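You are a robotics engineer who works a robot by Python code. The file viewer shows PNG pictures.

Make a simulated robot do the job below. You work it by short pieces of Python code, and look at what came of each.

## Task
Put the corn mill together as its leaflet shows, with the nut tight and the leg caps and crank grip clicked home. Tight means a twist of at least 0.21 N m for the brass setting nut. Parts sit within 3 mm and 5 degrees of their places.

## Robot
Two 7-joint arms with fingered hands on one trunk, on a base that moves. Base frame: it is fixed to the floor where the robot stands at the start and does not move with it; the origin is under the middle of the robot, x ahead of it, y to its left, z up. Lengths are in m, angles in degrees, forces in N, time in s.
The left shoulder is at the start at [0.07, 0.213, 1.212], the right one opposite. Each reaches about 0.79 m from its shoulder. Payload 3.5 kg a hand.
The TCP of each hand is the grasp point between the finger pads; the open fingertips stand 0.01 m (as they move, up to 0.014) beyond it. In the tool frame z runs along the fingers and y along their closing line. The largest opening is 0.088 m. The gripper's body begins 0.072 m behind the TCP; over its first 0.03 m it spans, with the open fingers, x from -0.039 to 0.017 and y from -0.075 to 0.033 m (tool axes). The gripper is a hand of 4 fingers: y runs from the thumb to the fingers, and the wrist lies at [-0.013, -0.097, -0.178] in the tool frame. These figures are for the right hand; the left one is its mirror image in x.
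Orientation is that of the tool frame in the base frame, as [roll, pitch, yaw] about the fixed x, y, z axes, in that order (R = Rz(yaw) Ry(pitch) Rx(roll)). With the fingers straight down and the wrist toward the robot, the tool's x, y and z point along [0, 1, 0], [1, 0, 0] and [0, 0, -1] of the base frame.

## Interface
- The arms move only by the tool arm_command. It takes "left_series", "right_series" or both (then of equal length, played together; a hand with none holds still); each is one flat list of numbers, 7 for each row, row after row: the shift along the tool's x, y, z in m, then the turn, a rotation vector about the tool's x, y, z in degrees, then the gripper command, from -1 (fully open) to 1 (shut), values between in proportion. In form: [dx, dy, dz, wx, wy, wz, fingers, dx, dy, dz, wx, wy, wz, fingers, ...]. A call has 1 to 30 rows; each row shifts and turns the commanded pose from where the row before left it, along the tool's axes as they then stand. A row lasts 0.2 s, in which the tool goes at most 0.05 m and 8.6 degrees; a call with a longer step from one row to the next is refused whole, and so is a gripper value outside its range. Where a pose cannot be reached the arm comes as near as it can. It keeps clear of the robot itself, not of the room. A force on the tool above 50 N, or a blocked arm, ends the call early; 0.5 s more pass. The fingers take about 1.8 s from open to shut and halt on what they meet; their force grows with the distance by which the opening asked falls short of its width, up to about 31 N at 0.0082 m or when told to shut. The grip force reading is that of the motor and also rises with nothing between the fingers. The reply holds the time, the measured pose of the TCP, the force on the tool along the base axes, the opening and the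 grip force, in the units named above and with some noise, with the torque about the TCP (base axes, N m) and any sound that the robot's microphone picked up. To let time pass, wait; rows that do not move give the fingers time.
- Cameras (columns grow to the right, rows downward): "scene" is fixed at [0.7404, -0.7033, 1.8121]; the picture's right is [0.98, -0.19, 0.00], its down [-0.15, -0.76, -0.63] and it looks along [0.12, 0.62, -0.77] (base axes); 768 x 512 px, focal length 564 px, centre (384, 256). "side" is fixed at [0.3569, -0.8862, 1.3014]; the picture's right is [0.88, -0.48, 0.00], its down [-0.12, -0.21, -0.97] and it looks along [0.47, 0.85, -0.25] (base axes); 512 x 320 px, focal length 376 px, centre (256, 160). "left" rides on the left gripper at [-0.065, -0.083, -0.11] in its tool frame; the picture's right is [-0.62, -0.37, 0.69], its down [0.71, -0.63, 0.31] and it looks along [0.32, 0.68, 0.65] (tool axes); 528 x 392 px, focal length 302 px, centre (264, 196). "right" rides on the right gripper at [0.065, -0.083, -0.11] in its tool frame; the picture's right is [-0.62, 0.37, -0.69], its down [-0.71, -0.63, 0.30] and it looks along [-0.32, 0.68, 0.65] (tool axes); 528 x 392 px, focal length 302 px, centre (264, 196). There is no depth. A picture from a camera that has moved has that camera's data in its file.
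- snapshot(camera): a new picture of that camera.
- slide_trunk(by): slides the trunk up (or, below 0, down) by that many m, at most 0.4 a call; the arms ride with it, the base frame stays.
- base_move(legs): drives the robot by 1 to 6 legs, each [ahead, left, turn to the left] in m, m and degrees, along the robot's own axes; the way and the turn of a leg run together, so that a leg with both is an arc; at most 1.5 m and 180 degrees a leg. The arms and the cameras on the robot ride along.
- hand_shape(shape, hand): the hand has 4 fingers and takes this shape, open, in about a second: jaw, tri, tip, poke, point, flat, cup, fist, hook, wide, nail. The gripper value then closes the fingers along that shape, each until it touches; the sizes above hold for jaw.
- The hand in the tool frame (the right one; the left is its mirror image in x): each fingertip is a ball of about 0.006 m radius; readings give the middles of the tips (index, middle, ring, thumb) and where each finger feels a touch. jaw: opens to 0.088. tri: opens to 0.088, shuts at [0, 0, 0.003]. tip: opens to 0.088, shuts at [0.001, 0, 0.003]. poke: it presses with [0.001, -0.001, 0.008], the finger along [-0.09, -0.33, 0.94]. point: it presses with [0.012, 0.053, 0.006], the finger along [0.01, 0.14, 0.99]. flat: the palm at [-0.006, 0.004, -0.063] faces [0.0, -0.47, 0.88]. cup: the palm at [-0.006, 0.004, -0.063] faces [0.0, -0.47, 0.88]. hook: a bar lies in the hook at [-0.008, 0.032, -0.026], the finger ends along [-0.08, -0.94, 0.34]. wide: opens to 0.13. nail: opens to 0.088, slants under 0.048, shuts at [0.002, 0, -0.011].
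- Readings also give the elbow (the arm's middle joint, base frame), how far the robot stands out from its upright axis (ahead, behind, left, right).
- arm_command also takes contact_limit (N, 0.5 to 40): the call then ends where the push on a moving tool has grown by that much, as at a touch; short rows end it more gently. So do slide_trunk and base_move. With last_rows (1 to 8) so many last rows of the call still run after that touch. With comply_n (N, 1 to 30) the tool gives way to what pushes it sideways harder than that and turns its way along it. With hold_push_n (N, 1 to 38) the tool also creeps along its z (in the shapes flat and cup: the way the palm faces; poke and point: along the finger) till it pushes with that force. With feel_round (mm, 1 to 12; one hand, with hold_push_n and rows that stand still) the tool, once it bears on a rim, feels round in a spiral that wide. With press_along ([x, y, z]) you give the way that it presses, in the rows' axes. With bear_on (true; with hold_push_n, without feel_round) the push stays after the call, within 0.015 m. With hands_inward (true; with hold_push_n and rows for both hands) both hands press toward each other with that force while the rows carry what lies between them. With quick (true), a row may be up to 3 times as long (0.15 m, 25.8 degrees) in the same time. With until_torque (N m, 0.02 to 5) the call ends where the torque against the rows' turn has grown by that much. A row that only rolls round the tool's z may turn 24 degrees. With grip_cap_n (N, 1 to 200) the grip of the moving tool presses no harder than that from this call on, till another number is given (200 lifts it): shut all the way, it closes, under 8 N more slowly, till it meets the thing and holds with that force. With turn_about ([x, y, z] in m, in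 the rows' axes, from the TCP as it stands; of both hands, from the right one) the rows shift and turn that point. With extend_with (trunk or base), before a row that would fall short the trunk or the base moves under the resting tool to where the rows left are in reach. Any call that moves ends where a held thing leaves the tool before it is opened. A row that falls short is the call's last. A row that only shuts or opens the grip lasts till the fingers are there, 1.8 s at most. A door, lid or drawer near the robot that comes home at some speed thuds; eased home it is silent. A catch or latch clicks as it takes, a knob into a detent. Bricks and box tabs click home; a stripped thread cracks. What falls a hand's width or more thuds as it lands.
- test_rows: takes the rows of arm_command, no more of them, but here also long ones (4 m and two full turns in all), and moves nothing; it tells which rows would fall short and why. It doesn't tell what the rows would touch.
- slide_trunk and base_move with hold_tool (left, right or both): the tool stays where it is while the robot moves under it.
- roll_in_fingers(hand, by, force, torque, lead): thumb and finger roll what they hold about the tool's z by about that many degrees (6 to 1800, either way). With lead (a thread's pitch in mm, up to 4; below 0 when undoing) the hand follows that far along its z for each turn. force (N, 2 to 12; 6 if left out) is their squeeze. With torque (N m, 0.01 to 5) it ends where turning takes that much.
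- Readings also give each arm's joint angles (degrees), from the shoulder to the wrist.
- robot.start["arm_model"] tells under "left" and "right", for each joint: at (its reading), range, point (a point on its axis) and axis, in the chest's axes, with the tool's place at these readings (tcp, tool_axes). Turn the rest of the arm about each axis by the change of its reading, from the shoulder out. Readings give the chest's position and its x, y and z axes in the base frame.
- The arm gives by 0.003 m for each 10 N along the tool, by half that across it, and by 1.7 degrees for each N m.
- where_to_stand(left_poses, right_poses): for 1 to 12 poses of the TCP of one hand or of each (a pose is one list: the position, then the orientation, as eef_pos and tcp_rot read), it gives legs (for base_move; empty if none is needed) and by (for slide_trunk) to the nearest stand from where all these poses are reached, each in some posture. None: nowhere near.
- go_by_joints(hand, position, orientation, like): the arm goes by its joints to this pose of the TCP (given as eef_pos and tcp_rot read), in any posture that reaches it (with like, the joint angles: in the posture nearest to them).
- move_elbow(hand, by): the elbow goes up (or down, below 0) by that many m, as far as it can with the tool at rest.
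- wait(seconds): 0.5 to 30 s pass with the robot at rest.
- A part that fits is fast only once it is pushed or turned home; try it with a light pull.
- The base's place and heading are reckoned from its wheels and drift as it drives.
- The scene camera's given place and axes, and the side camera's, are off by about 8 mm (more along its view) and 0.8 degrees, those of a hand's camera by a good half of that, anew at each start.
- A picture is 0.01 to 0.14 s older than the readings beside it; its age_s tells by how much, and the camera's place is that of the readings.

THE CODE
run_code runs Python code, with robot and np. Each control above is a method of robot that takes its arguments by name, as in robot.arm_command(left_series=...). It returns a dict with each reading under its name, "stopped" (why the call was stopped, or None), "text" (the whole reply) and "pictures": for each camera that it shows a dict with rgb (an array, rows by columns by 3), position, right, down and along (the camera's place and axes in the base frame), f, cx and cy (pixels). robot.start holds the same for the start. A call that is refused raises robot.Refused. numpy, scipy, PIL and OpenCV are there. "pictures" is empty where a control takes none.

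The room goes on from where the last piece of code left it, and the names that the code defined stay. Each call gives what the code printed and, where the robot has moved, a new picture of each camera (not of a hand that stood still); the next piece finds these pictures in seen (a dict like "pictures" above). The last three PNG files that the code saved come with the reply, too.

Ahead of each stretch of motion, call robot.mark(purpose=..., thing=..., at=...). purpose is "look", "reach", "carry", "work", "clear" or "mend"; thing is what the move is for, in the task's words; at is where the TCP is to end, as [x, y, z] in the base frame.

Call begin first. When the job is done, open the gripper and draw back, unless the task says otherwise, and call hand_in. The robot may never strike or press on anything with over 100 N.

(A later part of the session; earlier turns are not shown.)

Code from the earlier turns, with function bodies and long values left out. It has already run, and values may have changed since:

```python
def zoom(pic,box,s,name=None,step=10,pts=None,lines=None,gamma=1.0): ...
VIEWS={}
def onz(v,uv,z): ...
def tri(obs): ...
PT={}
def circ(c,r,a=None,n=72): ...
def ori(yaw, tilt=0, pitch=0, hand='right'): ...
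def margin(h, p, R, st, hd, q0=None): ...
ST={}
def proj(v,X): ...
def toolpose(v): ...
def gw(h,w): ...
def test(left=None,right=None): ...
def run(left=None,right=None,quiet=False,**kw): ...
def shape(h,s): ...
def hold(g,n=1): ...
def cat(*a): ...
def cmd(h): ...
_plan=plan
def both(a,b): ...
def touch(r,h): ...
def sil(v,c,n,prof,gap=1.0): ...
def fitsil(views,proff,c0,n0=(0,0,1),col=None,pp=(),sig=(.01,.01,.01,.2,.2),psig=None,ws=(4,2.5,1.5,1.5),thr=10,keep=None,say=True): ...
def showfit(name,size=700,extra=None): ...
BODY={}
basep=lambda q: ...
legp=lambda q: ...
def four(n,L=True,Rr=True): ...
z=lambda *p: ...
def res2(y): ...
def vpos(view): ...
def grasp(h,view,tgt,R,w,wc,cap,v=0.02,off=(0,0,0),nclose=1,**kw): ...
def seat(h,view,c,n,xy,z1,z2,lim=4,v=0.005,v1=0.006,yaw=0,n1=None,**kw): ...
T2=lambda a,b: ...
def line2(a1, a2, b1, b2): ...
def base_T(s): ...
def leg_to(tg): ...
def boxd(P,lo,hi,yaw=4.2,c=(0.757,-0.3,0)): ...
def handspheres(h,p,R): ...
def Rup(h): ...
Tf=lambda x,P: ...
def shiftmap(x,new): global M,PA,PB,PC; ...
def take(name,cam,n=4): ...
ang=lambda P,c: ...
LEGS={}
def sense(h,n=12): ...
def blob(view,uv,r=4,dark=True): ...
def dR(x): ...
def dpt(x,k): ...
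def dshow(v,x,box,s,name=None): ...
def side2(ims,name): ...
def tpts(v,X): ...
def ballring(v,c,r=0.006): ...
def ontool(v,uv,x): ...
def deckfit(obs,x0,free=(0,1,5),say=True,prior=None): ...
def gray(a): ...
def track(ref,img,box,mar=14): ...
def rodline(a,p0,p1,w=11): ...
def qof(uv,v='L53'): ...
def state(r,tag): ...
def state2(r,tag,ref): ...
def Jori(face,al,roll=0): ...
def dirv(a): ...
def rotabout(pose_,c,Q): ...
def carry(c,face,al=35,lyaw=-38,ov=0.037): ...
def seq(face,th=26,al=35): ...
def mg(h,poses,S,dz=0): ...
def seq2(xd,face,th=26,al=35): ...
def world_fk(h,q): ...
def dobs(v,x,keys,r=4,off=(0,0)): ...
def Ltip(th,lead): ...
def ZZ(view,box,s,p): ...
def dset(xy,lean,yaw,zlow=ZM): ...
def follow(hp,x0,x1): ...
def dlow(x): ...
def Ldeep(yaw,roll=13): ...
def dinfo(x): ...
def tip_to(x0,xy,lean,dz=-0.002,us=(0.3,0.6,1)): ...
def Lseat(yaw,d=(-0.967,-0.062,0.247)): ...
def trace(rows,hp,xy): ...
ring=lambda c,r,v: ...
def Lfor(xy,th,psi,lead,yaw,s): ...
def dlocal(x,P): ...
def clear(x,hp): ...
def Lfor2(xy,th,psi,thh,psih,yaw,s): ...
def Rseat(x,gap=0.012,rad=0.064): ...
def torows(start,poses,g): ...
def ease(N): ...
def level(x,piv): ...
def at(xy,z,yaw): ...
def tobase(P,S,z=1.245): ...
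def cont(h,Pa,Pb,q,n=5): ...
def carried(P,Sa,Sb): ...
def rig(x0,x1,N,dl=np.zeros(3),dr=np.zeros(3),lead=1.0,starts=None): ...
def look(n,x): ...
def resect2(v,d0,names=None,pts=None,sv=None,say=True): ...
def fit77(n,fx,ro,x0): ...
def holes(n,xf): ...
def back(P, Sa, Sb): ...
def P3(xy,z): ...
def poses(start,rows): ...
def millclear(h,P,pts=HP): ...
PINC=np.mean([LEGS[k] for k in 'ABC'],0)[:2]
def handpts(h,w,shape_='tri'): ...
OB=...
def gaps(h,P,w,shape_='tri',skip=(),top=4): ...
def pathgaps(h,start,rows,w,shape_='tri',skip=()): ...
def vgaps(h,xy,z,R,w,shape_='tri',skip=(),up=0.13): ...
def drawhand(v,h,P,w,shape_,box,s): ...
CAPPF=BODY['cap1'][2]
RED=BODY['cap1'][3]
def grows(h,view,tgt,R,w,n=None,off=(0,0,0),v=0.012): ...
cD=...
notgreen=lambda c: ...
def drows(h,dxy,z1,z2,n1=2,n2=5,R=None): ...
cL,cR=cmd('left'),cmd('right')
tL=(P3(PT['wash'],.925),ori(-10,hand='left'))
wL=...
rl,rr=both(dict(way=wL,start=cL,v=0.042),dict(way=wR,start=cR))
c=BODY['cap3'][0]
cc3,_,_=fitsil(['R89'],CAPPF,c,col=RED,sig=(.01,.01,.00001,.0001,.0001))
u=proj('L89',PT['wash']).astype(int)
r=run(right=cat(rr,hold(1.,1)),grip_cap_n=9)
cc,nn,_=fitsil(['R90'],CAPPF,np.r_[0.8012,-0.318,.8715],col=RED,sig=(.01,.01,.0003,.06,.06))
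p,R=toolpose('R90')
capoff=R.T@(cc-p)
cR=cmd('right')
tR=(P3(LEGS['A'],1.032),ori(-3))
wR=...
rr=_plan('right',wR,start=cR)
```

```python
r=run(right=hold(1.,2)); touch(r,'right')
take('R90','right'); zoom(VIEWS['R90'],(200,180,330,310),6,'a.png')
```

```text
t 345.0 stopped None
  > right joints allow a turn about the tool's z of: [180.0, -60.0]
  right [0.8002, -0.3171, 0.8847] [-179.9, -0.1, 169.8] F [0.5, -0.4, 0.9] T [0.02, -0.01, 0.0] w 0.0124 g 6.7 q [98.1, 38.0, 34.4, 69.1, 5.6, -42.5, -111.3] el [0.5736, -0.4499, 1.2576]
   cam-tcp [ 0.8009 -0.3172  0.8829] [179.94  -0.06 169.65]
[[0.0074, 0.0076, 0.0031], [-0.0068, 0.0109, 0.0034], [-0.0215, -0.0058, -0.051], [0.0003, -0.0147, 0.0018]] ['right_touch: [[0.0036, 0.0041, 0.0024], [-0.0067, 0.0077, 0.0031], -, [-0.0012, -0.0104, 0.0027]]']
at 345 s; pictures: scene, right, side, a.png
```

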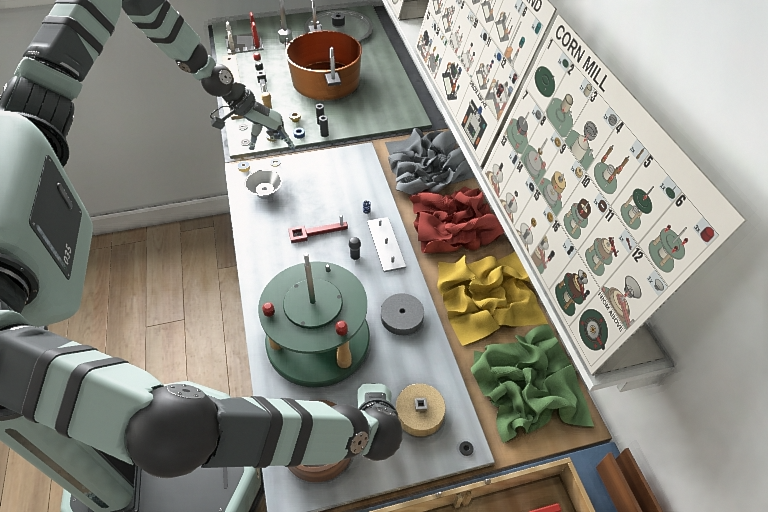

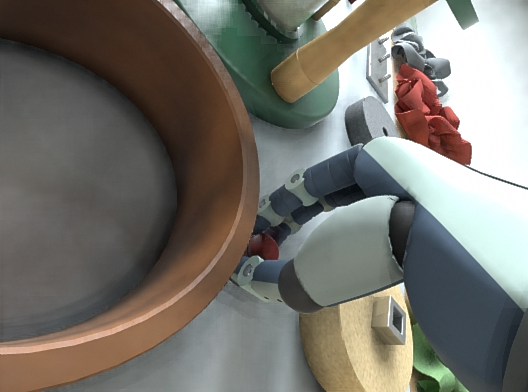

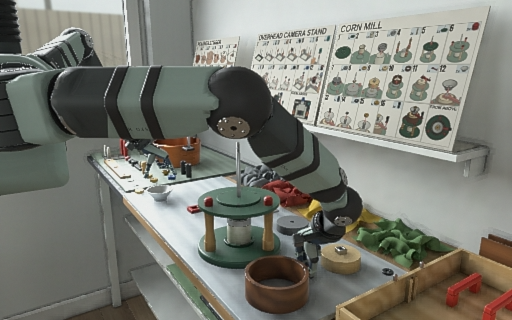

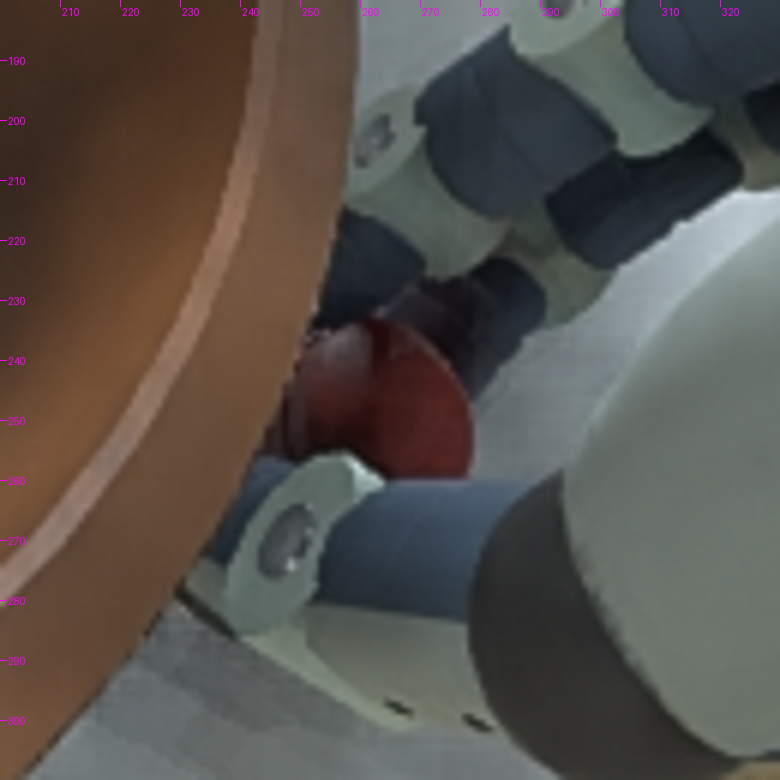

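```python
cR=cmd('right'); tR=(P3(LEGS['A'],1.032)-ori(-3)@np.array([-0.0018,-0.0015,0]),ori(-3))
wR[-1]=tR; rr=_plan('right',wR,start=cR)
robot.mark(purpose='carry',thing='leg cap',at=[float(v) for v in tR[0]])
r=run(right=rr); touch(r,'right')
four('91',L=False)
p,R=toolpose('R91')
cc,nn,_=fitsil(['R91'],CAPPF,p+R@np.array([-.0018,-.0015,.012]),col=RED,sig=(.01,.01,.0002,.06,.06)); print('cap in tool',R.T@(cc-p))
u=proj('R91',P3(LEGS['A'],.9955)); print(u); u=u.astype(int)
side2([zoom(VIEWS['R91'],(u[0]-25,u[1]-35,u[0]+65,u[1]+35),10,lines=[proj('R91',circ(P3(LEGS['A'],.9955),.0047,n=30)),sil('R91',cc,nn,CAPPF,2)[2]],gamma=.7),zoom(VIEWS['sd91'],(220,165,260,200),18)],'a.png')
zoom(VIEWS['sc91'],(305,240,355,285),14,'b.png',pts=[proj('sc91',cc),proj('sc91',P3(LEGS['A'],.9955))])
```

```text
t 349.1 stopped None
  > right joints allow a turn about the tool's z of: [40.0, -200.0]
  right [0.7732, -0.0637, 1.0322] [-179.9, 0.2, 87.0] F [0.0, -0.7, -1.5] T [-0.02, 0.01, 0.0] w 0.0102 g 8.3 q [120.6, 0.7, 58.0, 100.5, 61.2, 11.7, 11.0] el [0.5913, -0.2554, 1.3862]
   cam-tcp [ 0.7727 -0.0633  1.0302] [-179.91    0.24   87.01]
[[0.0075, 0.0055, 0.0038], [-0.0068, 0.0109, 0.0034], [-0.0214, -0.0037, -0.0546], [-0.0015, -0.0146, 0.0022]] ['right_touch: [[0.0035, 0.0036, 0.0034], [-0.0066, 0.0078, 0.0024], -, [-0.0005, -0.0104, 0.0021]]']
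c [ 0.7707 -0.0675  1.0183] lean [ 2.63 -0.67] pp [] +- [0.39 0.27 0.2  2.09 1.53]
    {'R91': (74, 0.21)}
cap in tool [-0.0043 -0.0018  0.012 ]
[219.5559 261.1167]
at 349 s; pictures: scene, right, side, a.png, b.png
```

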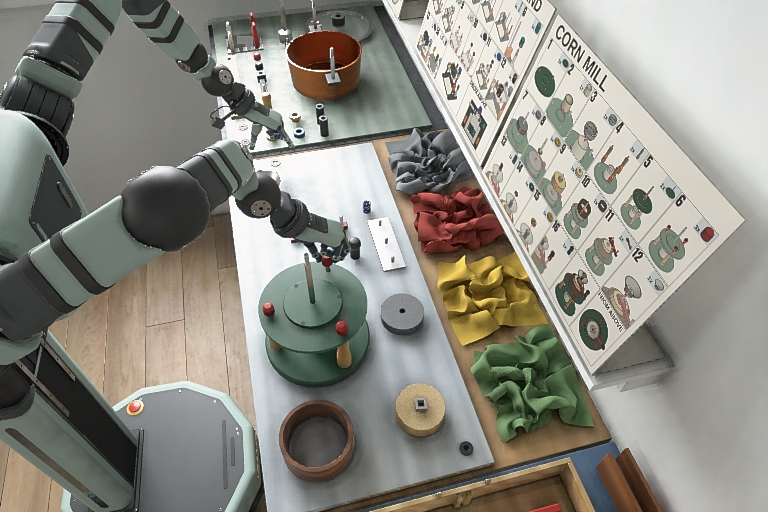

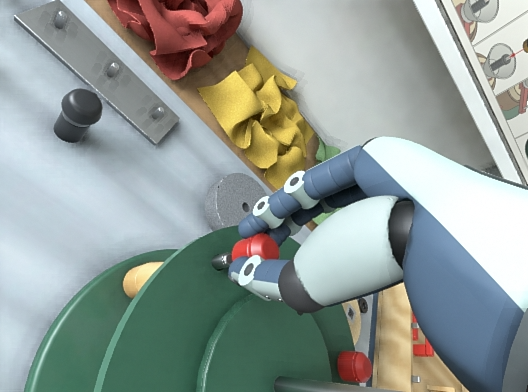

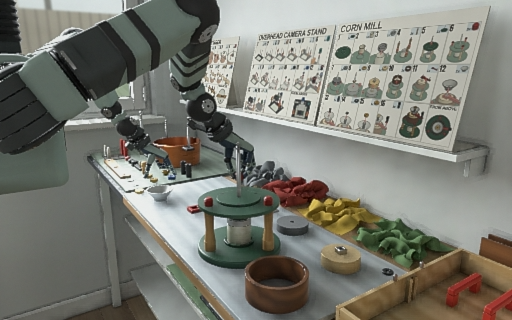

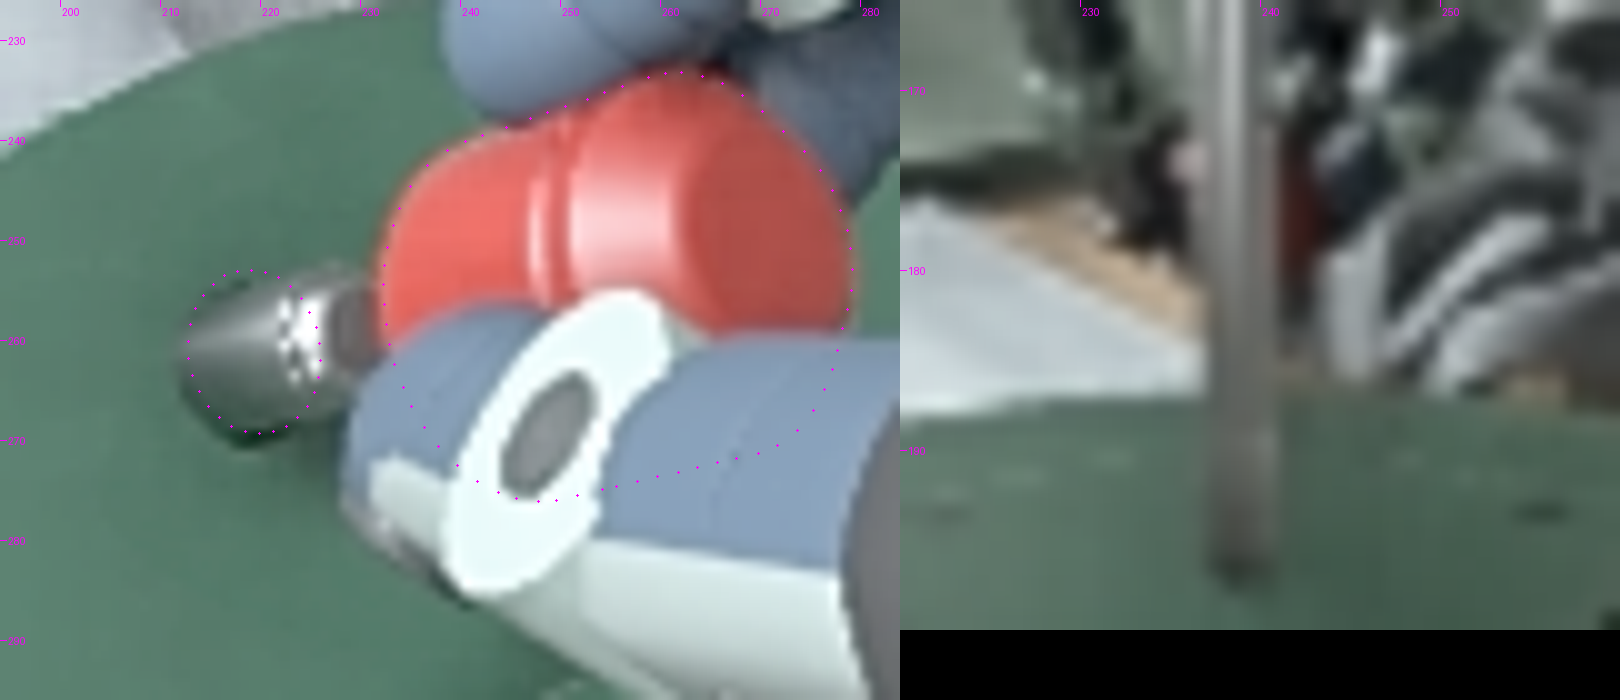

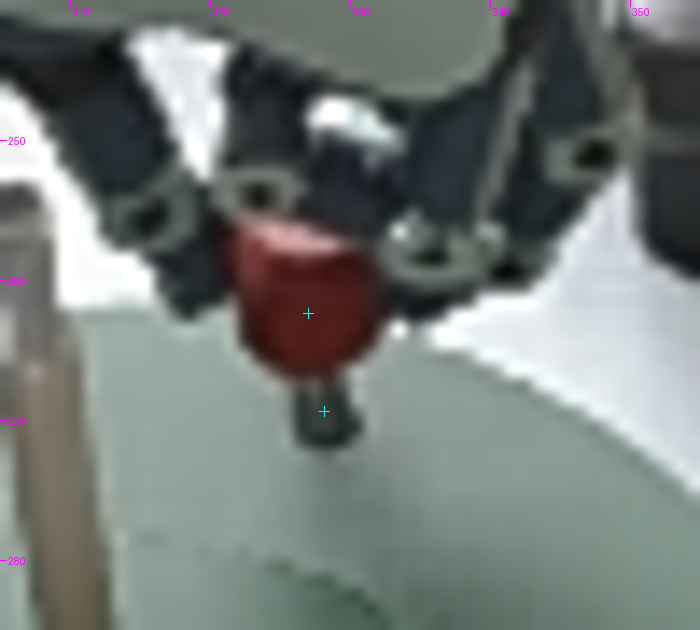

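```python
pa=onz('R91',(218.9,261.6),0.995); pt=onz('R91',(229.0,258.7),1.0062); print(pa,pt,LEGS['A'],cc)
d=(pa[:2]+pt[:2])/2-cc[:2]; print(d)
rr=drows('right',d,0.006,0.0248)
robot.mark(purpose='carry',thing='leg cap',at=[float(v) for v in cmd('right')[0]+[d[0],d[1],-0.0248]])
r=run(right=rr,contact_limit=4); touch(r,'right')
four('92',L=False)
side2([zoom(VIEWS['R92'],(190,200,310,320),5),zoom(VIEWS['sc92'],(305,240,355,285),13)],'a.png')
```

```text
[ 0.7714 -0.066   0.995 ] [ 0.7705 -0.065   1.0062] [ 0.7716 -0.0659  1.0046] [ 0.7707 -0.0675  1.0183]
[0.0002 0.002 ]
t 351.0 stopped None
  > right joints allow a turn about the tool's z of: [40.0, -190.0]
  > heard: snap
  right [0.7738, -0.0618, 1.0092] [-180.0, 0.2, 87.0] F [0.1, 0.8, 2.5] T [0.02, -0.01, 0.0] w 0.01 g 8.7 q [117.6, -0.8, 56.1, 99.4, 59.7, 14.3, 11.5] el [0.5943, -0.2505, 1.3699]
   cam-tcp [ 0.7734 -0.0602  1.0079] [179.96   0.28  87.08]
[[0.0075, 0.0055, 0.0038], [-0.0077, 0.0111, 0.0034], [-0.0214, -0.0037, -0.0546], [-0.0015, -0.0146, 0.0022]] ['right_touch: [[0.0045, 0.0028, 0.0042], [-0.0072, 0.0071, 0.0033], -, [-0.0005, -0.0109, 0.0021]]']
at 351 s; pictures: scene, right, side, a.png
```

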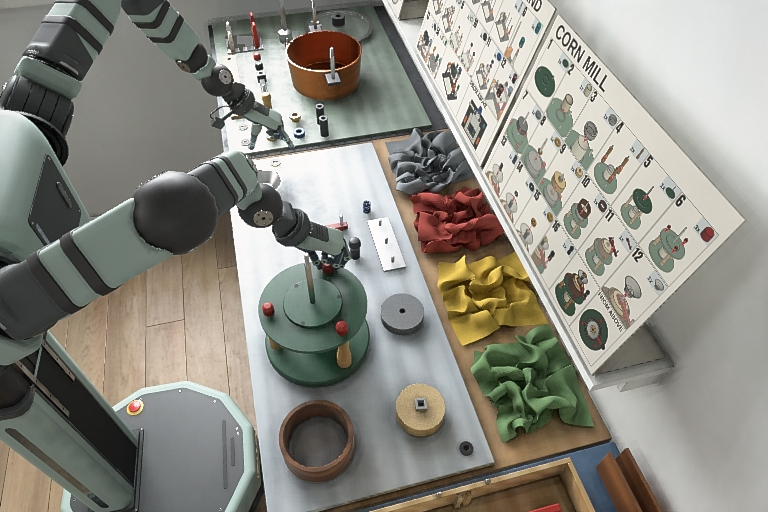

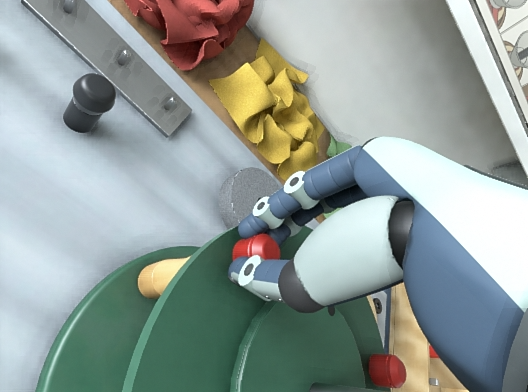

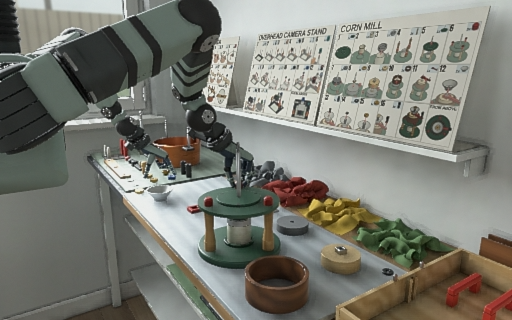

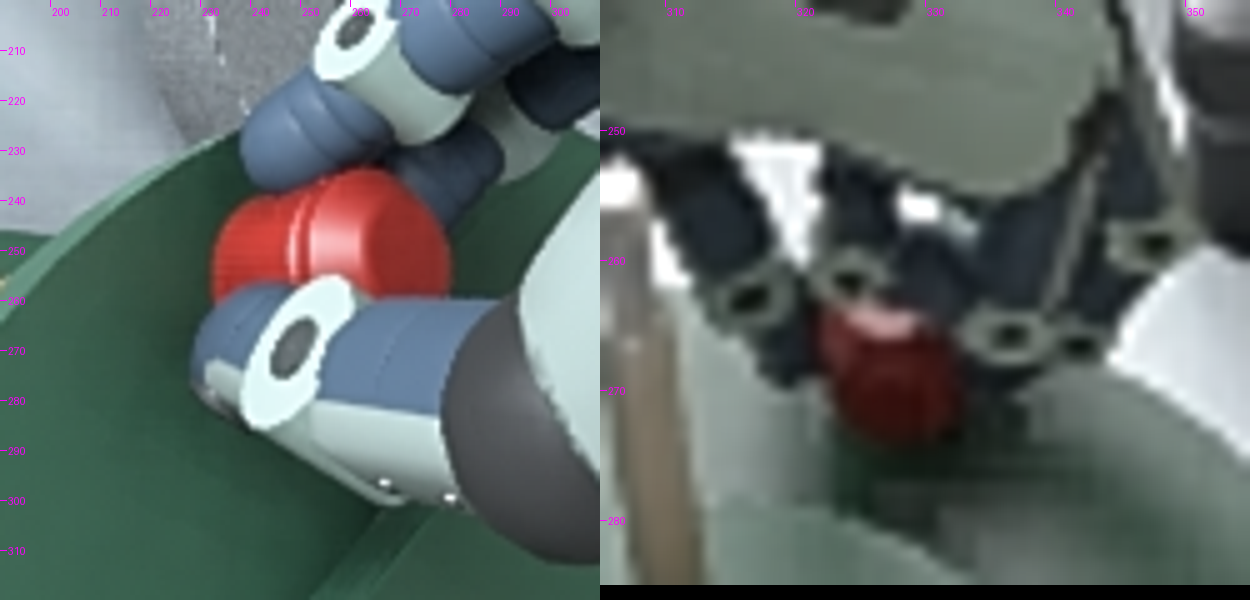

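```python
pr=cat(np.array([[0,0,-0.0016,0,0,0,1.]]*2),hold(1.,2))
robot.mark(purpose='work',thing='leg cap',at=[0.7735,-0.061,1.011])
r=run(right=pr); print(r.get('right_mean force'))
OB['capA']=(LEGS['A'][:2],.0097,.995,1.014); OB.pop('pinA')
stw=np.array(ST['chest position']); hd=ST['robot x, y, heading'][2]
def tips_h(R,w=.085):
    T=np.array([[.005,w/2+.006,.002],[-.009,w/2+.006,.003],[-.023,w/2+.004,0],[0,-w/2-.006,.001]]); return T@R.T
for pit in(-3,0,3): print(pit,np.round(tips_h(ori(0,30,pit))[:,2]*1e3,1))
for y in(30,45,60,75):
    R=ori(y,30,3); m,q=margin('right',P3(PT['bed'],.888),R,stw-[0,0,.0],hd,np.array([100,40,40,80,10,-20,-80.]))
    print('bed',y,int(m),np.round(q),vgaps('right',PT['bed'],.888,R,.105,'wide',skip=('bed','mat')))
for y in(0,15,30,45):
    R=ori(y,30,3); m,q=margin('right',P3(PT['run'],.889),R,stw,hd,np.array([100,40,40,80,10,-20,-80.]))
    print('run',y,int(m),np.round(q),vgaps('right',PT['run'],.889,R,.108,'wide',skip=('run','runboss','mat','bed')))
for y in(0,15,30,45,60):
    R=ori(y,30,3); o=[int(margin('right',P3(PINC,z),R,stw,hd,np.array([100,40,40,80,10,-20,-80.]))[0]) for z in(1.165,1.02)]
    print('mill',y,o,vgaps('right',PINC+0.003*dirv(y+90)[:2],1.019,R,.1,'wide',skip=('boss',),up=.14))
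```

```text
t 351.9 stopped None
  > right joints allow a turn about the tool's z of: [40.0, -180.0]
  right [0.7731, -0.062, 1.0096] [-179.8, 0.2, 87.1] F [-0.3, -0.2, -1.3] T [0.02, 0.01, 0.02] w 0.0101 g 9.0 q [117.8, -0.6, 56.1, 99.5, 59.7, 14.0, 11.4] el [0.5964, -0.254, 1.3674]
   cam-tcp [ 0.7734 -0.0609  1.0085] [-179.84    0.31   87.06]
[-1.37, 0.96, -0.95]
-3 [ -1.8  -9.6 -13.9   1.7]
0 [  0.8  -7.1 -11.5  -0.9]
3 [ 3.3 -4.6 -9.1 -3.4]
bed 30 34 [ 79.  12.  53.  36.   1. -35. -47.] [(3, 'deck'), (15, 'base'), (20, 'boss'), (26, 'capC')]
bed 45 -1 [ 71.   0.  53.   5.  -0. -62. -55.] [(8, 'deck'), (26, 'base'), (30, 'capC'), (38, 'legC')]
bed 60 -1 [ 72.   0.  51.   5.  -0. -71. -64.] [(25, 'deck'), (39, 'base'), (48, 'capC'), (53, 'legC')]
bed 75 -1 [ 73.  -1.  48.   5.  -0. -79. -72.] [(49, 'deck'), (54, 'base'), (71, 'rack3'), (72, 'capC')]
run 0 63 [ 86.  43.  50.  66.  -1. -11. -41.] [(57, 'hoop'), (76, 'deck'), (87, 'capC'), (90, 'legC')]
run 15 48 [ 80.  39.  57.  50.   2. -32. -53.] [(58, 'hoop'), (101, 'deck'), (113, 'capC'), (115, 'legC')]
run 30 10 [ 71.  23.  58.  12.  -0. -63. -59.] [(64, 'hoop'), (126, 'deck'), (133, 'base'), (139, 'capC')]
run 45 -1 [ 70.  20.  56.   5.  -0. -76. -67.] [(75, 'hoop'), (136, 'base'), (138, 'deck'), (155, 'legC')]
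mill 0 [18, 19] [(8, 'capB'), (10, 'deck'), (14, 'spindle'), (26, 'capC')]
mill 15 [24, 25] [(9, 'capB'), (10, 'deck'), (14, 'spindle'), (26, 'legB')]
mill 30 [32, 33] [(10, 'deck'), (14, 'spindle'), (20, 'capB'), (23, 'capA')]
mill 45 [41, 42] [(10, 'deck'), (13, 'capA'), (14, 'spindle'), (32, 'legA')]
mill 60 [48, 52] [(9, 'capA'), (10, 'deck'), (14, 'spindle'), (24, 'legA')]
at 352 s; pictures: scene, side
```

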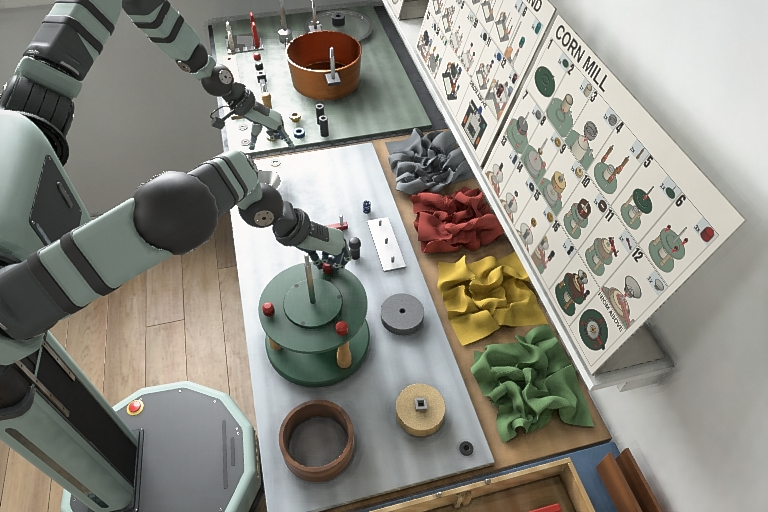

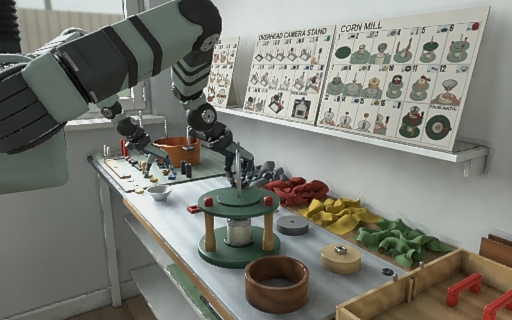

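```python
RB=ori(35,28,1); print(np.round(tips_h(RB)[:,2]*1e3,1))
print(margin('right',P3(PT['bed'],.888),RB,stw,hd,np.array([100,40,40,80,10,-20,-80.])),vgaps('right',PT['bed'],.8885,RB,.105,'wide',skip=('bed','mat')))
cR=cmd('right'); tR=(P3(PT['bed'],0.945),RB)
wR=[(cR[0]+[0.002,0.001,0.03],None),(P3((0.85,-0.075),1.055),ori(12,10)),(P3((0.9,-0.11),1.01),ori(33,26,1)),tR]
rr=cat(hold(gw('right',.03),1),_plan('right',wR,start=cR)); rr[:,6]=gw('right',.03); rr[5:,6]=np.linspace(gw('right',.03),-1,len(rr)-5)
print(len(rr),pathgaps('right',cR,rr[:5],.03,skip=('capA',)),pathgaps('right',poses(cR,rr)[4],rr[5:],.08),gaps('right',tR,.13,'wide')); t=test(right=rr)
robot.mark(purpose='reach',thing='bed stone',at=[float(v) for v in tR[0]])
r=run(right=rr); shape('right','wide')
four('93',L=False)
GREY=lambda c:(abs(c[...,0]-c[...,1])<25)
side2([zoom(VIEWS['R93'],(0,0,528,392),1.7,lines=[proj('R93',circ(PT['bed'],.0425)),proj('R93',circ(P3(PT['bed'],.871),.0425)),proj('R93',circ(PT['bed'],.006,n=12))]),zoom(VIEWS['sd93'],(230,150,350,250),6.6)],'a.png')
```

```text
[  1.4  -6.  -10.   -1.7]
(np.float64(22.67176920708186), array([ 76.9801,   6.893 ,  50.3276,  24.6718,   1.6821, -44.4567, -48.725 ])) [(9, 'deck'), (18, 'base'), (26, 'boss'), (31, 'capC')]
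13 [(6, 'deck', 0), (15, 'legA', 0), (19, 'boss', 0), (22, 'spindle', 3), (100, 'capC', 0)] [(25, 'deck', 4), (40, 'bed', 7), (41, 'spindle', 0), (44, 'capA', 0), (56, 'boss', 0)] [(28, 'deck'), (56, 'bed'), (63, 'capC'), (64, 'base')]
TEST every row is in reach
right fingertips at the last pose, as now bent (base frame): [[0.906, -0.105, 0.946], [0.918, -0.113, 0.939], [0.927, -0.154, 0.984], [0.893, -0.122, 0.942]]
t 356.7 stopped None
  > right joints allow a turn about the tool's z of: [70.0, -10.0]
  right [0.9046, -0.1152, 0.9446] [179.1, -28.0, 125.6] F [-0.9, 0.6, -0.2] T [-0.02, -0.01, -0.01] w 0.0801 g 0.1 q [88.8, 13.8, 51.9, 43.4, 7.7, -38.7, -49.1] el [0.6216, -0.3275, 1.22]
   cam-tcp [ 0.9058 -0.1159  0.9438] [179.35 -27.91 125.39]
right wide 0.1285 [[0.0048, 0.069, -0.0113], [-0.0087, 0.0689, -0.0099], [-0.0243, 0.065, -0.0097], [-0.001, -0.0701, -0.0119]]
at 358 s; pictures: scene, right, side, a.png
```

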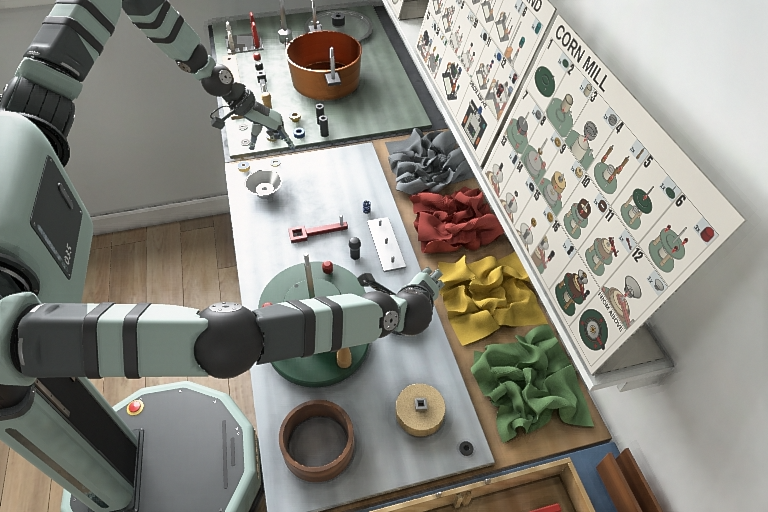

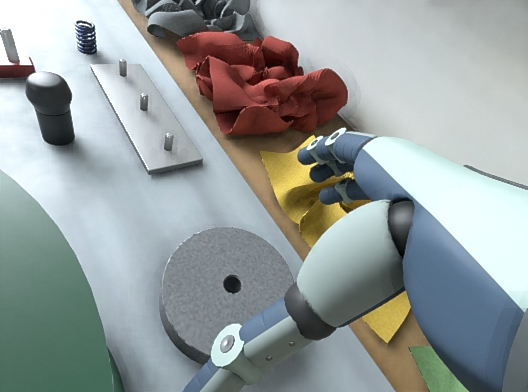

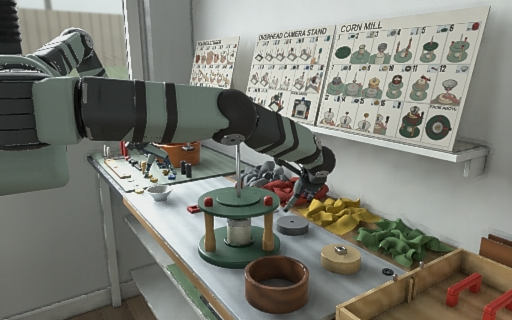

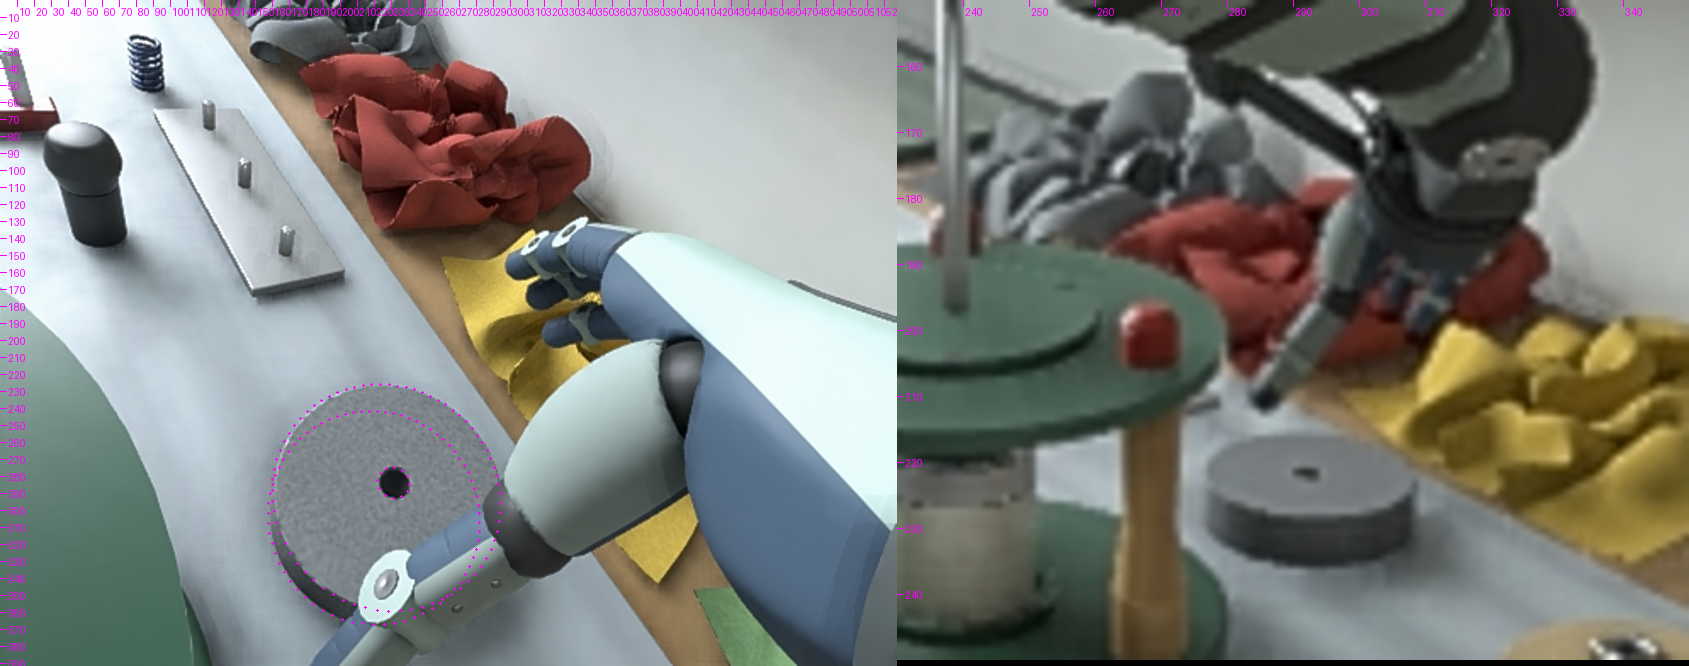

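```python
obs=[('R93',blob('R93',(232,284),11)),('L84',blob('L84',(360,108),12)),('L85',blob('L85',(333,77),13)),('sd93',(291.7,221.5)),('sc91',blob('sc91',(402,311),4))]
print(obs); hb=tri(obs); print(hb,[np.round(proj(v,hb)-uv,1) for v,uv in obs]); print(onz('R93',obs[0][1],.893))
cB,nB,ppB=fitsil(['R93','L84','L85','sd93','sc91'],lambda q:[(0,q[0]),(q[1]-.001,q[0]),(q[1],q[0]-.001)],P3(hb,.8712),pp=(.042,.022),sig=(.003,.003,.0004,.002,.002),keep=lambda v,e,t,a:np.ones(len(e),bool))
showfit('a.png',350)
```

```text
[('R93', array([232.0941, 284.3868])), ('L84', array([359.852 , 110.6391])), ('L85', array([333.5374,  79.3897])), ('sd93', (291.7, 221.5)), ('sc91', array([402.352 , 310.9042]))]
[ 0.9062 -0.1136  0.8913] [array([-0.8, -1.4]), array([-0.6, -0.2]), array([ 2.7, -1.3]), array([0.4, 0.2]), array([ 0.1, -0.3])]
[ 0.9055 -0.1151  0.893 ]
c [ 0.9071 -0.1151  0.8702] lean [0.   0.11] pp [0.0426 0.0224] +- [0.07 0.06 0.14 0.1  0.1 ]
    {'R93': (212, 0.24), 'L84': (211, 0.43), 'L85': (235, 0.32), 'sd93': (81, 0.13), 'sc91': (114, 0.31)}
at 358 s; pictures: a.png
```

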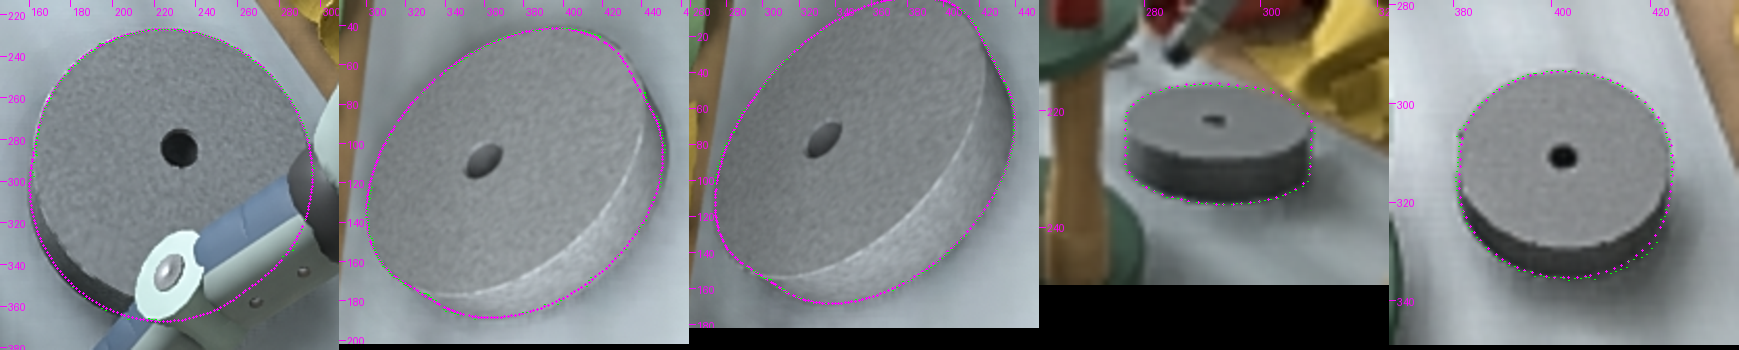

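```python
PT['bed']=np.array([0.9065,-0.115,0.8926]); BEDPF=[(0,.0426),(.0214,.0426),(.0224,.0416)]
tg=P3(PT['bed'],0.8878)+0.002*dirv(125)
rr=grows('right','R93',tg,RB,.102,n=6); t=test(right=rr)
robot.mark(purpose='reach',thing='bed stone',at=[float(v) for v in tg])
r=run(right=rr,contact_limit=4); touch(r,'right')
if r['stopped'] is None:
    r=run(right=hold(1.,2),grip_cap_n=18); touch(r,'right')
four('94',L=False)
p,R=toolpose('R94'); print([np.round(p+R@np.array(t_),4) for t_ in r['right_fingertips']])
zoom(VIEWS['sd94'],(230,160,350,250),8,'a.png')
```

```text
right err [-0.0623 -0.9442 -0.6364]
TEST every row is in reach
right fingertips at the last pose, as now bent (base frame): [[0.962, -0.074, 0.902], [0.97, -0.083, 0.894], [0.973, -0.096, 0.887], [0.851, -0.158, 0.897]]
t 361.1 stopped None
  > right joints allow a turn about the tool's z of: [60.0, 0.0]
  right [0.9046, -0.1126, 0.888] [179.1, -28.0, 125.6] F [0.9, -0.4, 0.5] T [-0.02, -0.03, 0.01] w 0.1017 g 0.1 q [78.7, 7.8, 51.2, 28.4, 3.4, -42.7, -49.9] el [0.611, -0.2934, 1.1695]
   cam-tcp [ 0.9044 -0.1118  0.888 ] [179.26 -27.97 125.45]
[[0.0047, 0.0554, -0.0025], [-0.0092, 0.0577, -0.0015], [-0.0234, 0.0569, -0.0035], [0.0001, -0.0569, -0.0023]] []
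t 362.6 stopped None
  > right joints allow a turn about the tool's z of: [60.0, 0.0]
  right [0.9052, -0.1127, 0.8896] [179.0, -28.0, 125.7] F [0.4, -0.7, 2.9] T [0.07, -0.09, -0.01] w 0.0812 g 17.8 q [78.8, 7.8, 51.2, 28.3, 3.4, -42.8, -49.9] el [0.6144, -0.2983, 1.1703]
   cam-tcp [ 0.9052 -0.111   0.8887] [179.11 -27.9  125.62]
[[0.006, 0.0468, 0.0035], [-0.0095, 0.0459, 0.0039], [-0.0229, 0.0426, 0.0001], [0.0001, -0.0485, 0.0023]] ['right_touch: [[0.0053, 0.0415, -0.0013], [-0.0101, 0.0423, 0.0041], [-0.0217, 0.0385, 0.0002], [0.0001, -0.0422, -0.0054]]']
[array([ 0.9394, -0.0784,  0.8891]), array([ 0.9466, -0.0899,  0.8815]), array([ 0.9517, -0.1029,  0.8785]), array([ 0.8649, -0.138 ,  0.8861])]
at 363 s; pictures: scene, right, side, a.png
```

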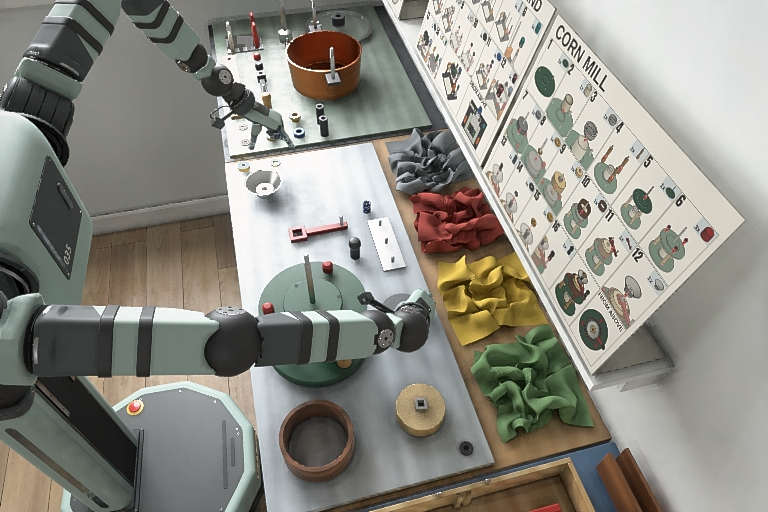

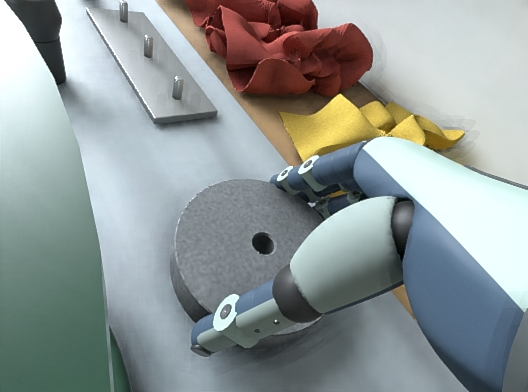

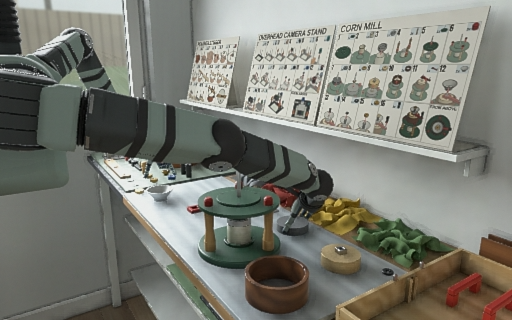

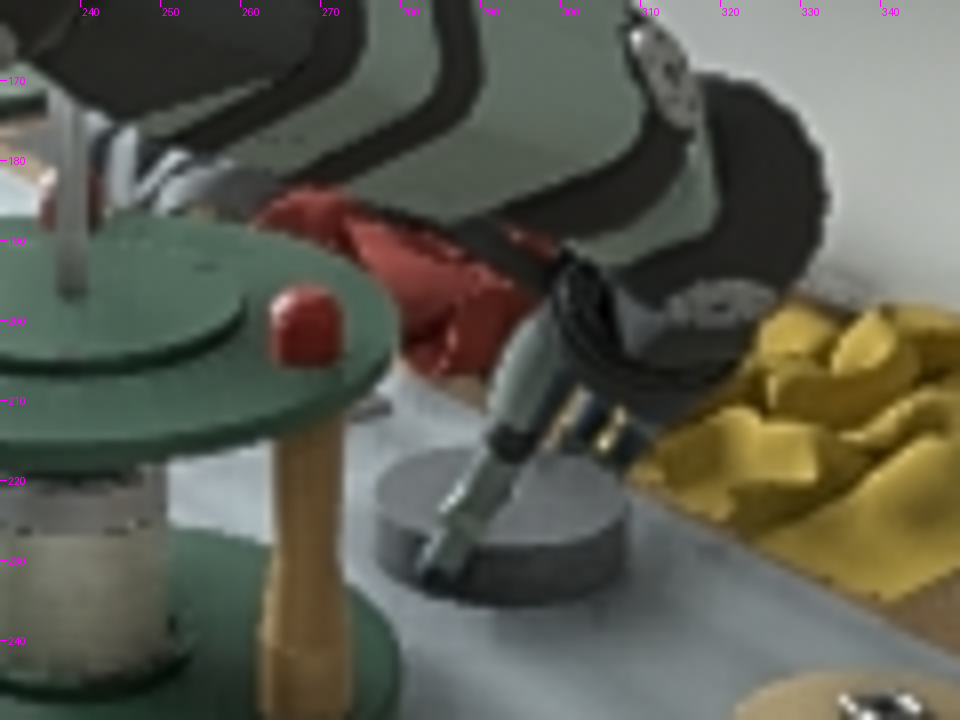

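```python
cR=cmd('right'); a=cR[0]+[0,0,0.03]
robot.mark(purpose='carry',thing='bed stone',at=[float(v) for v in a])
r=run(right=_plan('right',[(a,None)],start=cR,n=4)); touch(r,'right')
four('95',L=False)
def fitpart(v,pf,c0,views=None,sig=(.004,.004,.003,.06,.06),**k):
    c,n,_=fitsil(views or [v],pf,c0,sig=sig,**k); p,R=toolpose(v); print('   in tool',R.T@(c-p),R.T@n); return c,n
BEDCOL=lambda c:(abs(c[...,0]-c[...,1])<9)&(c[...,2]-c[...,0]<22)
c94,n94=fitpart('R94',BEDPF,P3(PT['bed'],.8702),views=['R94','sd94'],col=BEDCOL,sig=(.004,.004,.0005,.02,.02))
c95,n95=fitpart('R95',BEDPF,c94+toolpose('R95')[0]-toolpose('R94')[0],views=['R95','sd95'],col=BEDCOL); showfit('a.png',600)
print(blob('R94',(262.5,243),12),blob('R95',(262.5,243),12))
```

```text
t 363.8 stopped None
  > right joints allow a turn about the tool's z of: [70.0, -10.0]
  right [0.906, -0.112, 0.9191] [179.3, -28.0, 125.5] F [0.2, -0.4, -4.2] T [0.04, 0.02, 0.01] w 0.0792 g 18.4 q [84.8, 11.4, 51.0, 38.1, 5.0, -39.6, -48.8] el [0.6188, -0.3166, 1.1997]
   cam-tcp [ 0.9059 -0.1108  0.919 ] [179.21 -27.95 125.52]
[[0.0053, 0.0443, 0.0023], [-0.0098, 0.0445, 0.0039], [-0.0225, 0.0426, -0.0006], [0.0001, -0.0485, 0.0023]] ['right_touch: [[0.0048, 0.0404, -0.0016], [-0.0107, 0.0422, 0.0028], [-0.0222, 0.0381, 0.0009], [0.0001, -0.0431, -0.0058]]']
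c [ 0.9066 -0.1128  0.8703] lean [ 0.43 -1.23] pp [] +- [0.15 0.24 0.36 0.42 0.42]
    {'R94': (184, 0.25), 'sd94': (29, 0.49)}
   in tool [-0.0106 -0.0002  0.0152] [ 0.4486  0.0075 -0.8937]
c [ 0.9071 -0.1134  0.9009] lean [ 0.25 -1.11] pp [] +- [0.12 0.09 0.2  0.46 0.33]
    {'R95': (243, 0.17), 'sd95': (36, 0.54)}
   in tool [-0.011  -0.0007  0.0147] [ 0.4525  0.0046 -0.8918]
[262.2252 243.1416] [262.3282 244.5756]
at 364 s; pictures: scene, right, side, a.png
```

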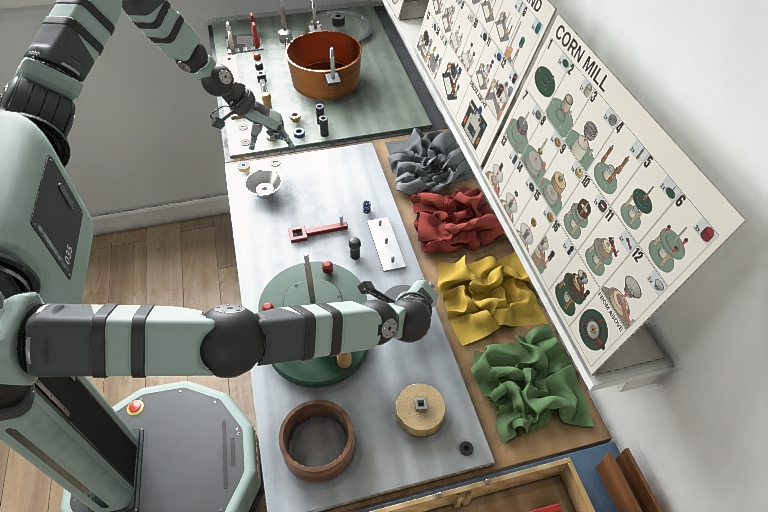

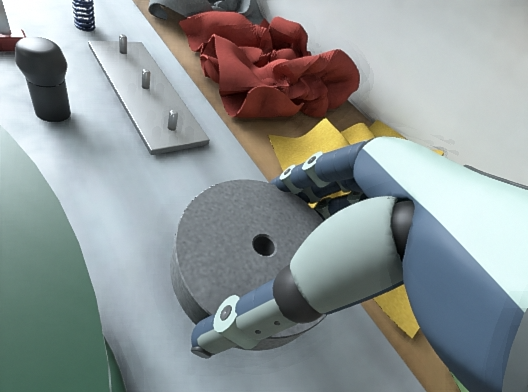

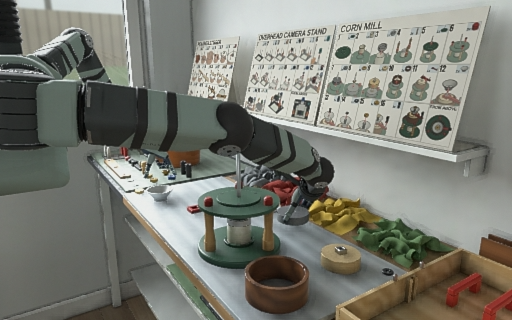

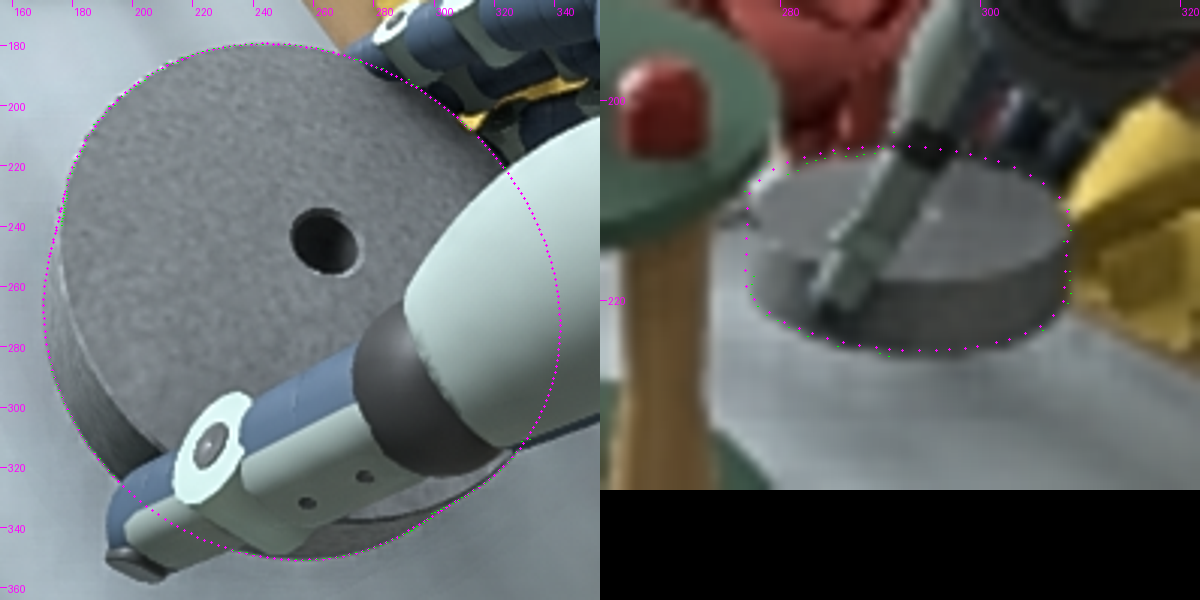

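```python
sp0=P3(cD,1.132)
ims=[]
for v in('sc91','sc84','sd83','sd89'):
    u=proj(v,sp0).astype(int); ims.append(zoom(VIEWS[v],(u[0]-10,u[1]-8,u[0]+10,u[1]+22),20,pts=[proj(v,sp0)],lines=[proj(v,[sp0+[0,0,-z]+s_*0.004*np.array(VIEWS[v]['right']) for z in np.linspace(0,.05,20) for s_ in(-1,1)])]))
side2(ims,'a.png')
SPF=[(0,.0049),(0.104,.0049),(0.106,.004),(0.129,.004),(0.13,.003)]
cS,nS,_=fitsil(['sc91','sc84','sd83','sd89','R86','R87'],SPF,P3(cD,1.002),sig=(.003,.003,.002,.01,.01),keep=lambda v,e,t,a:t>0.2); print(cS+nS*0.13); showfit('b.png',300)
```

```text
c [ 0.735  -0.1364  1.0002] lean [-0.03 -0.15] pp [] +- [0.28 0.3  0.45 0.2  0.21]
    {'sc91': (85, 0.14), 'sc84': (83, 0.11), 'sd83': (77, 0.33), 'sd89': (75, 0.32), 'R86': (230, 0.21), 'R87': (84, 0.92)}
[ 0.7349 -0.1367  1.1302]
at 364 s; pictures: a.png, b.png
```

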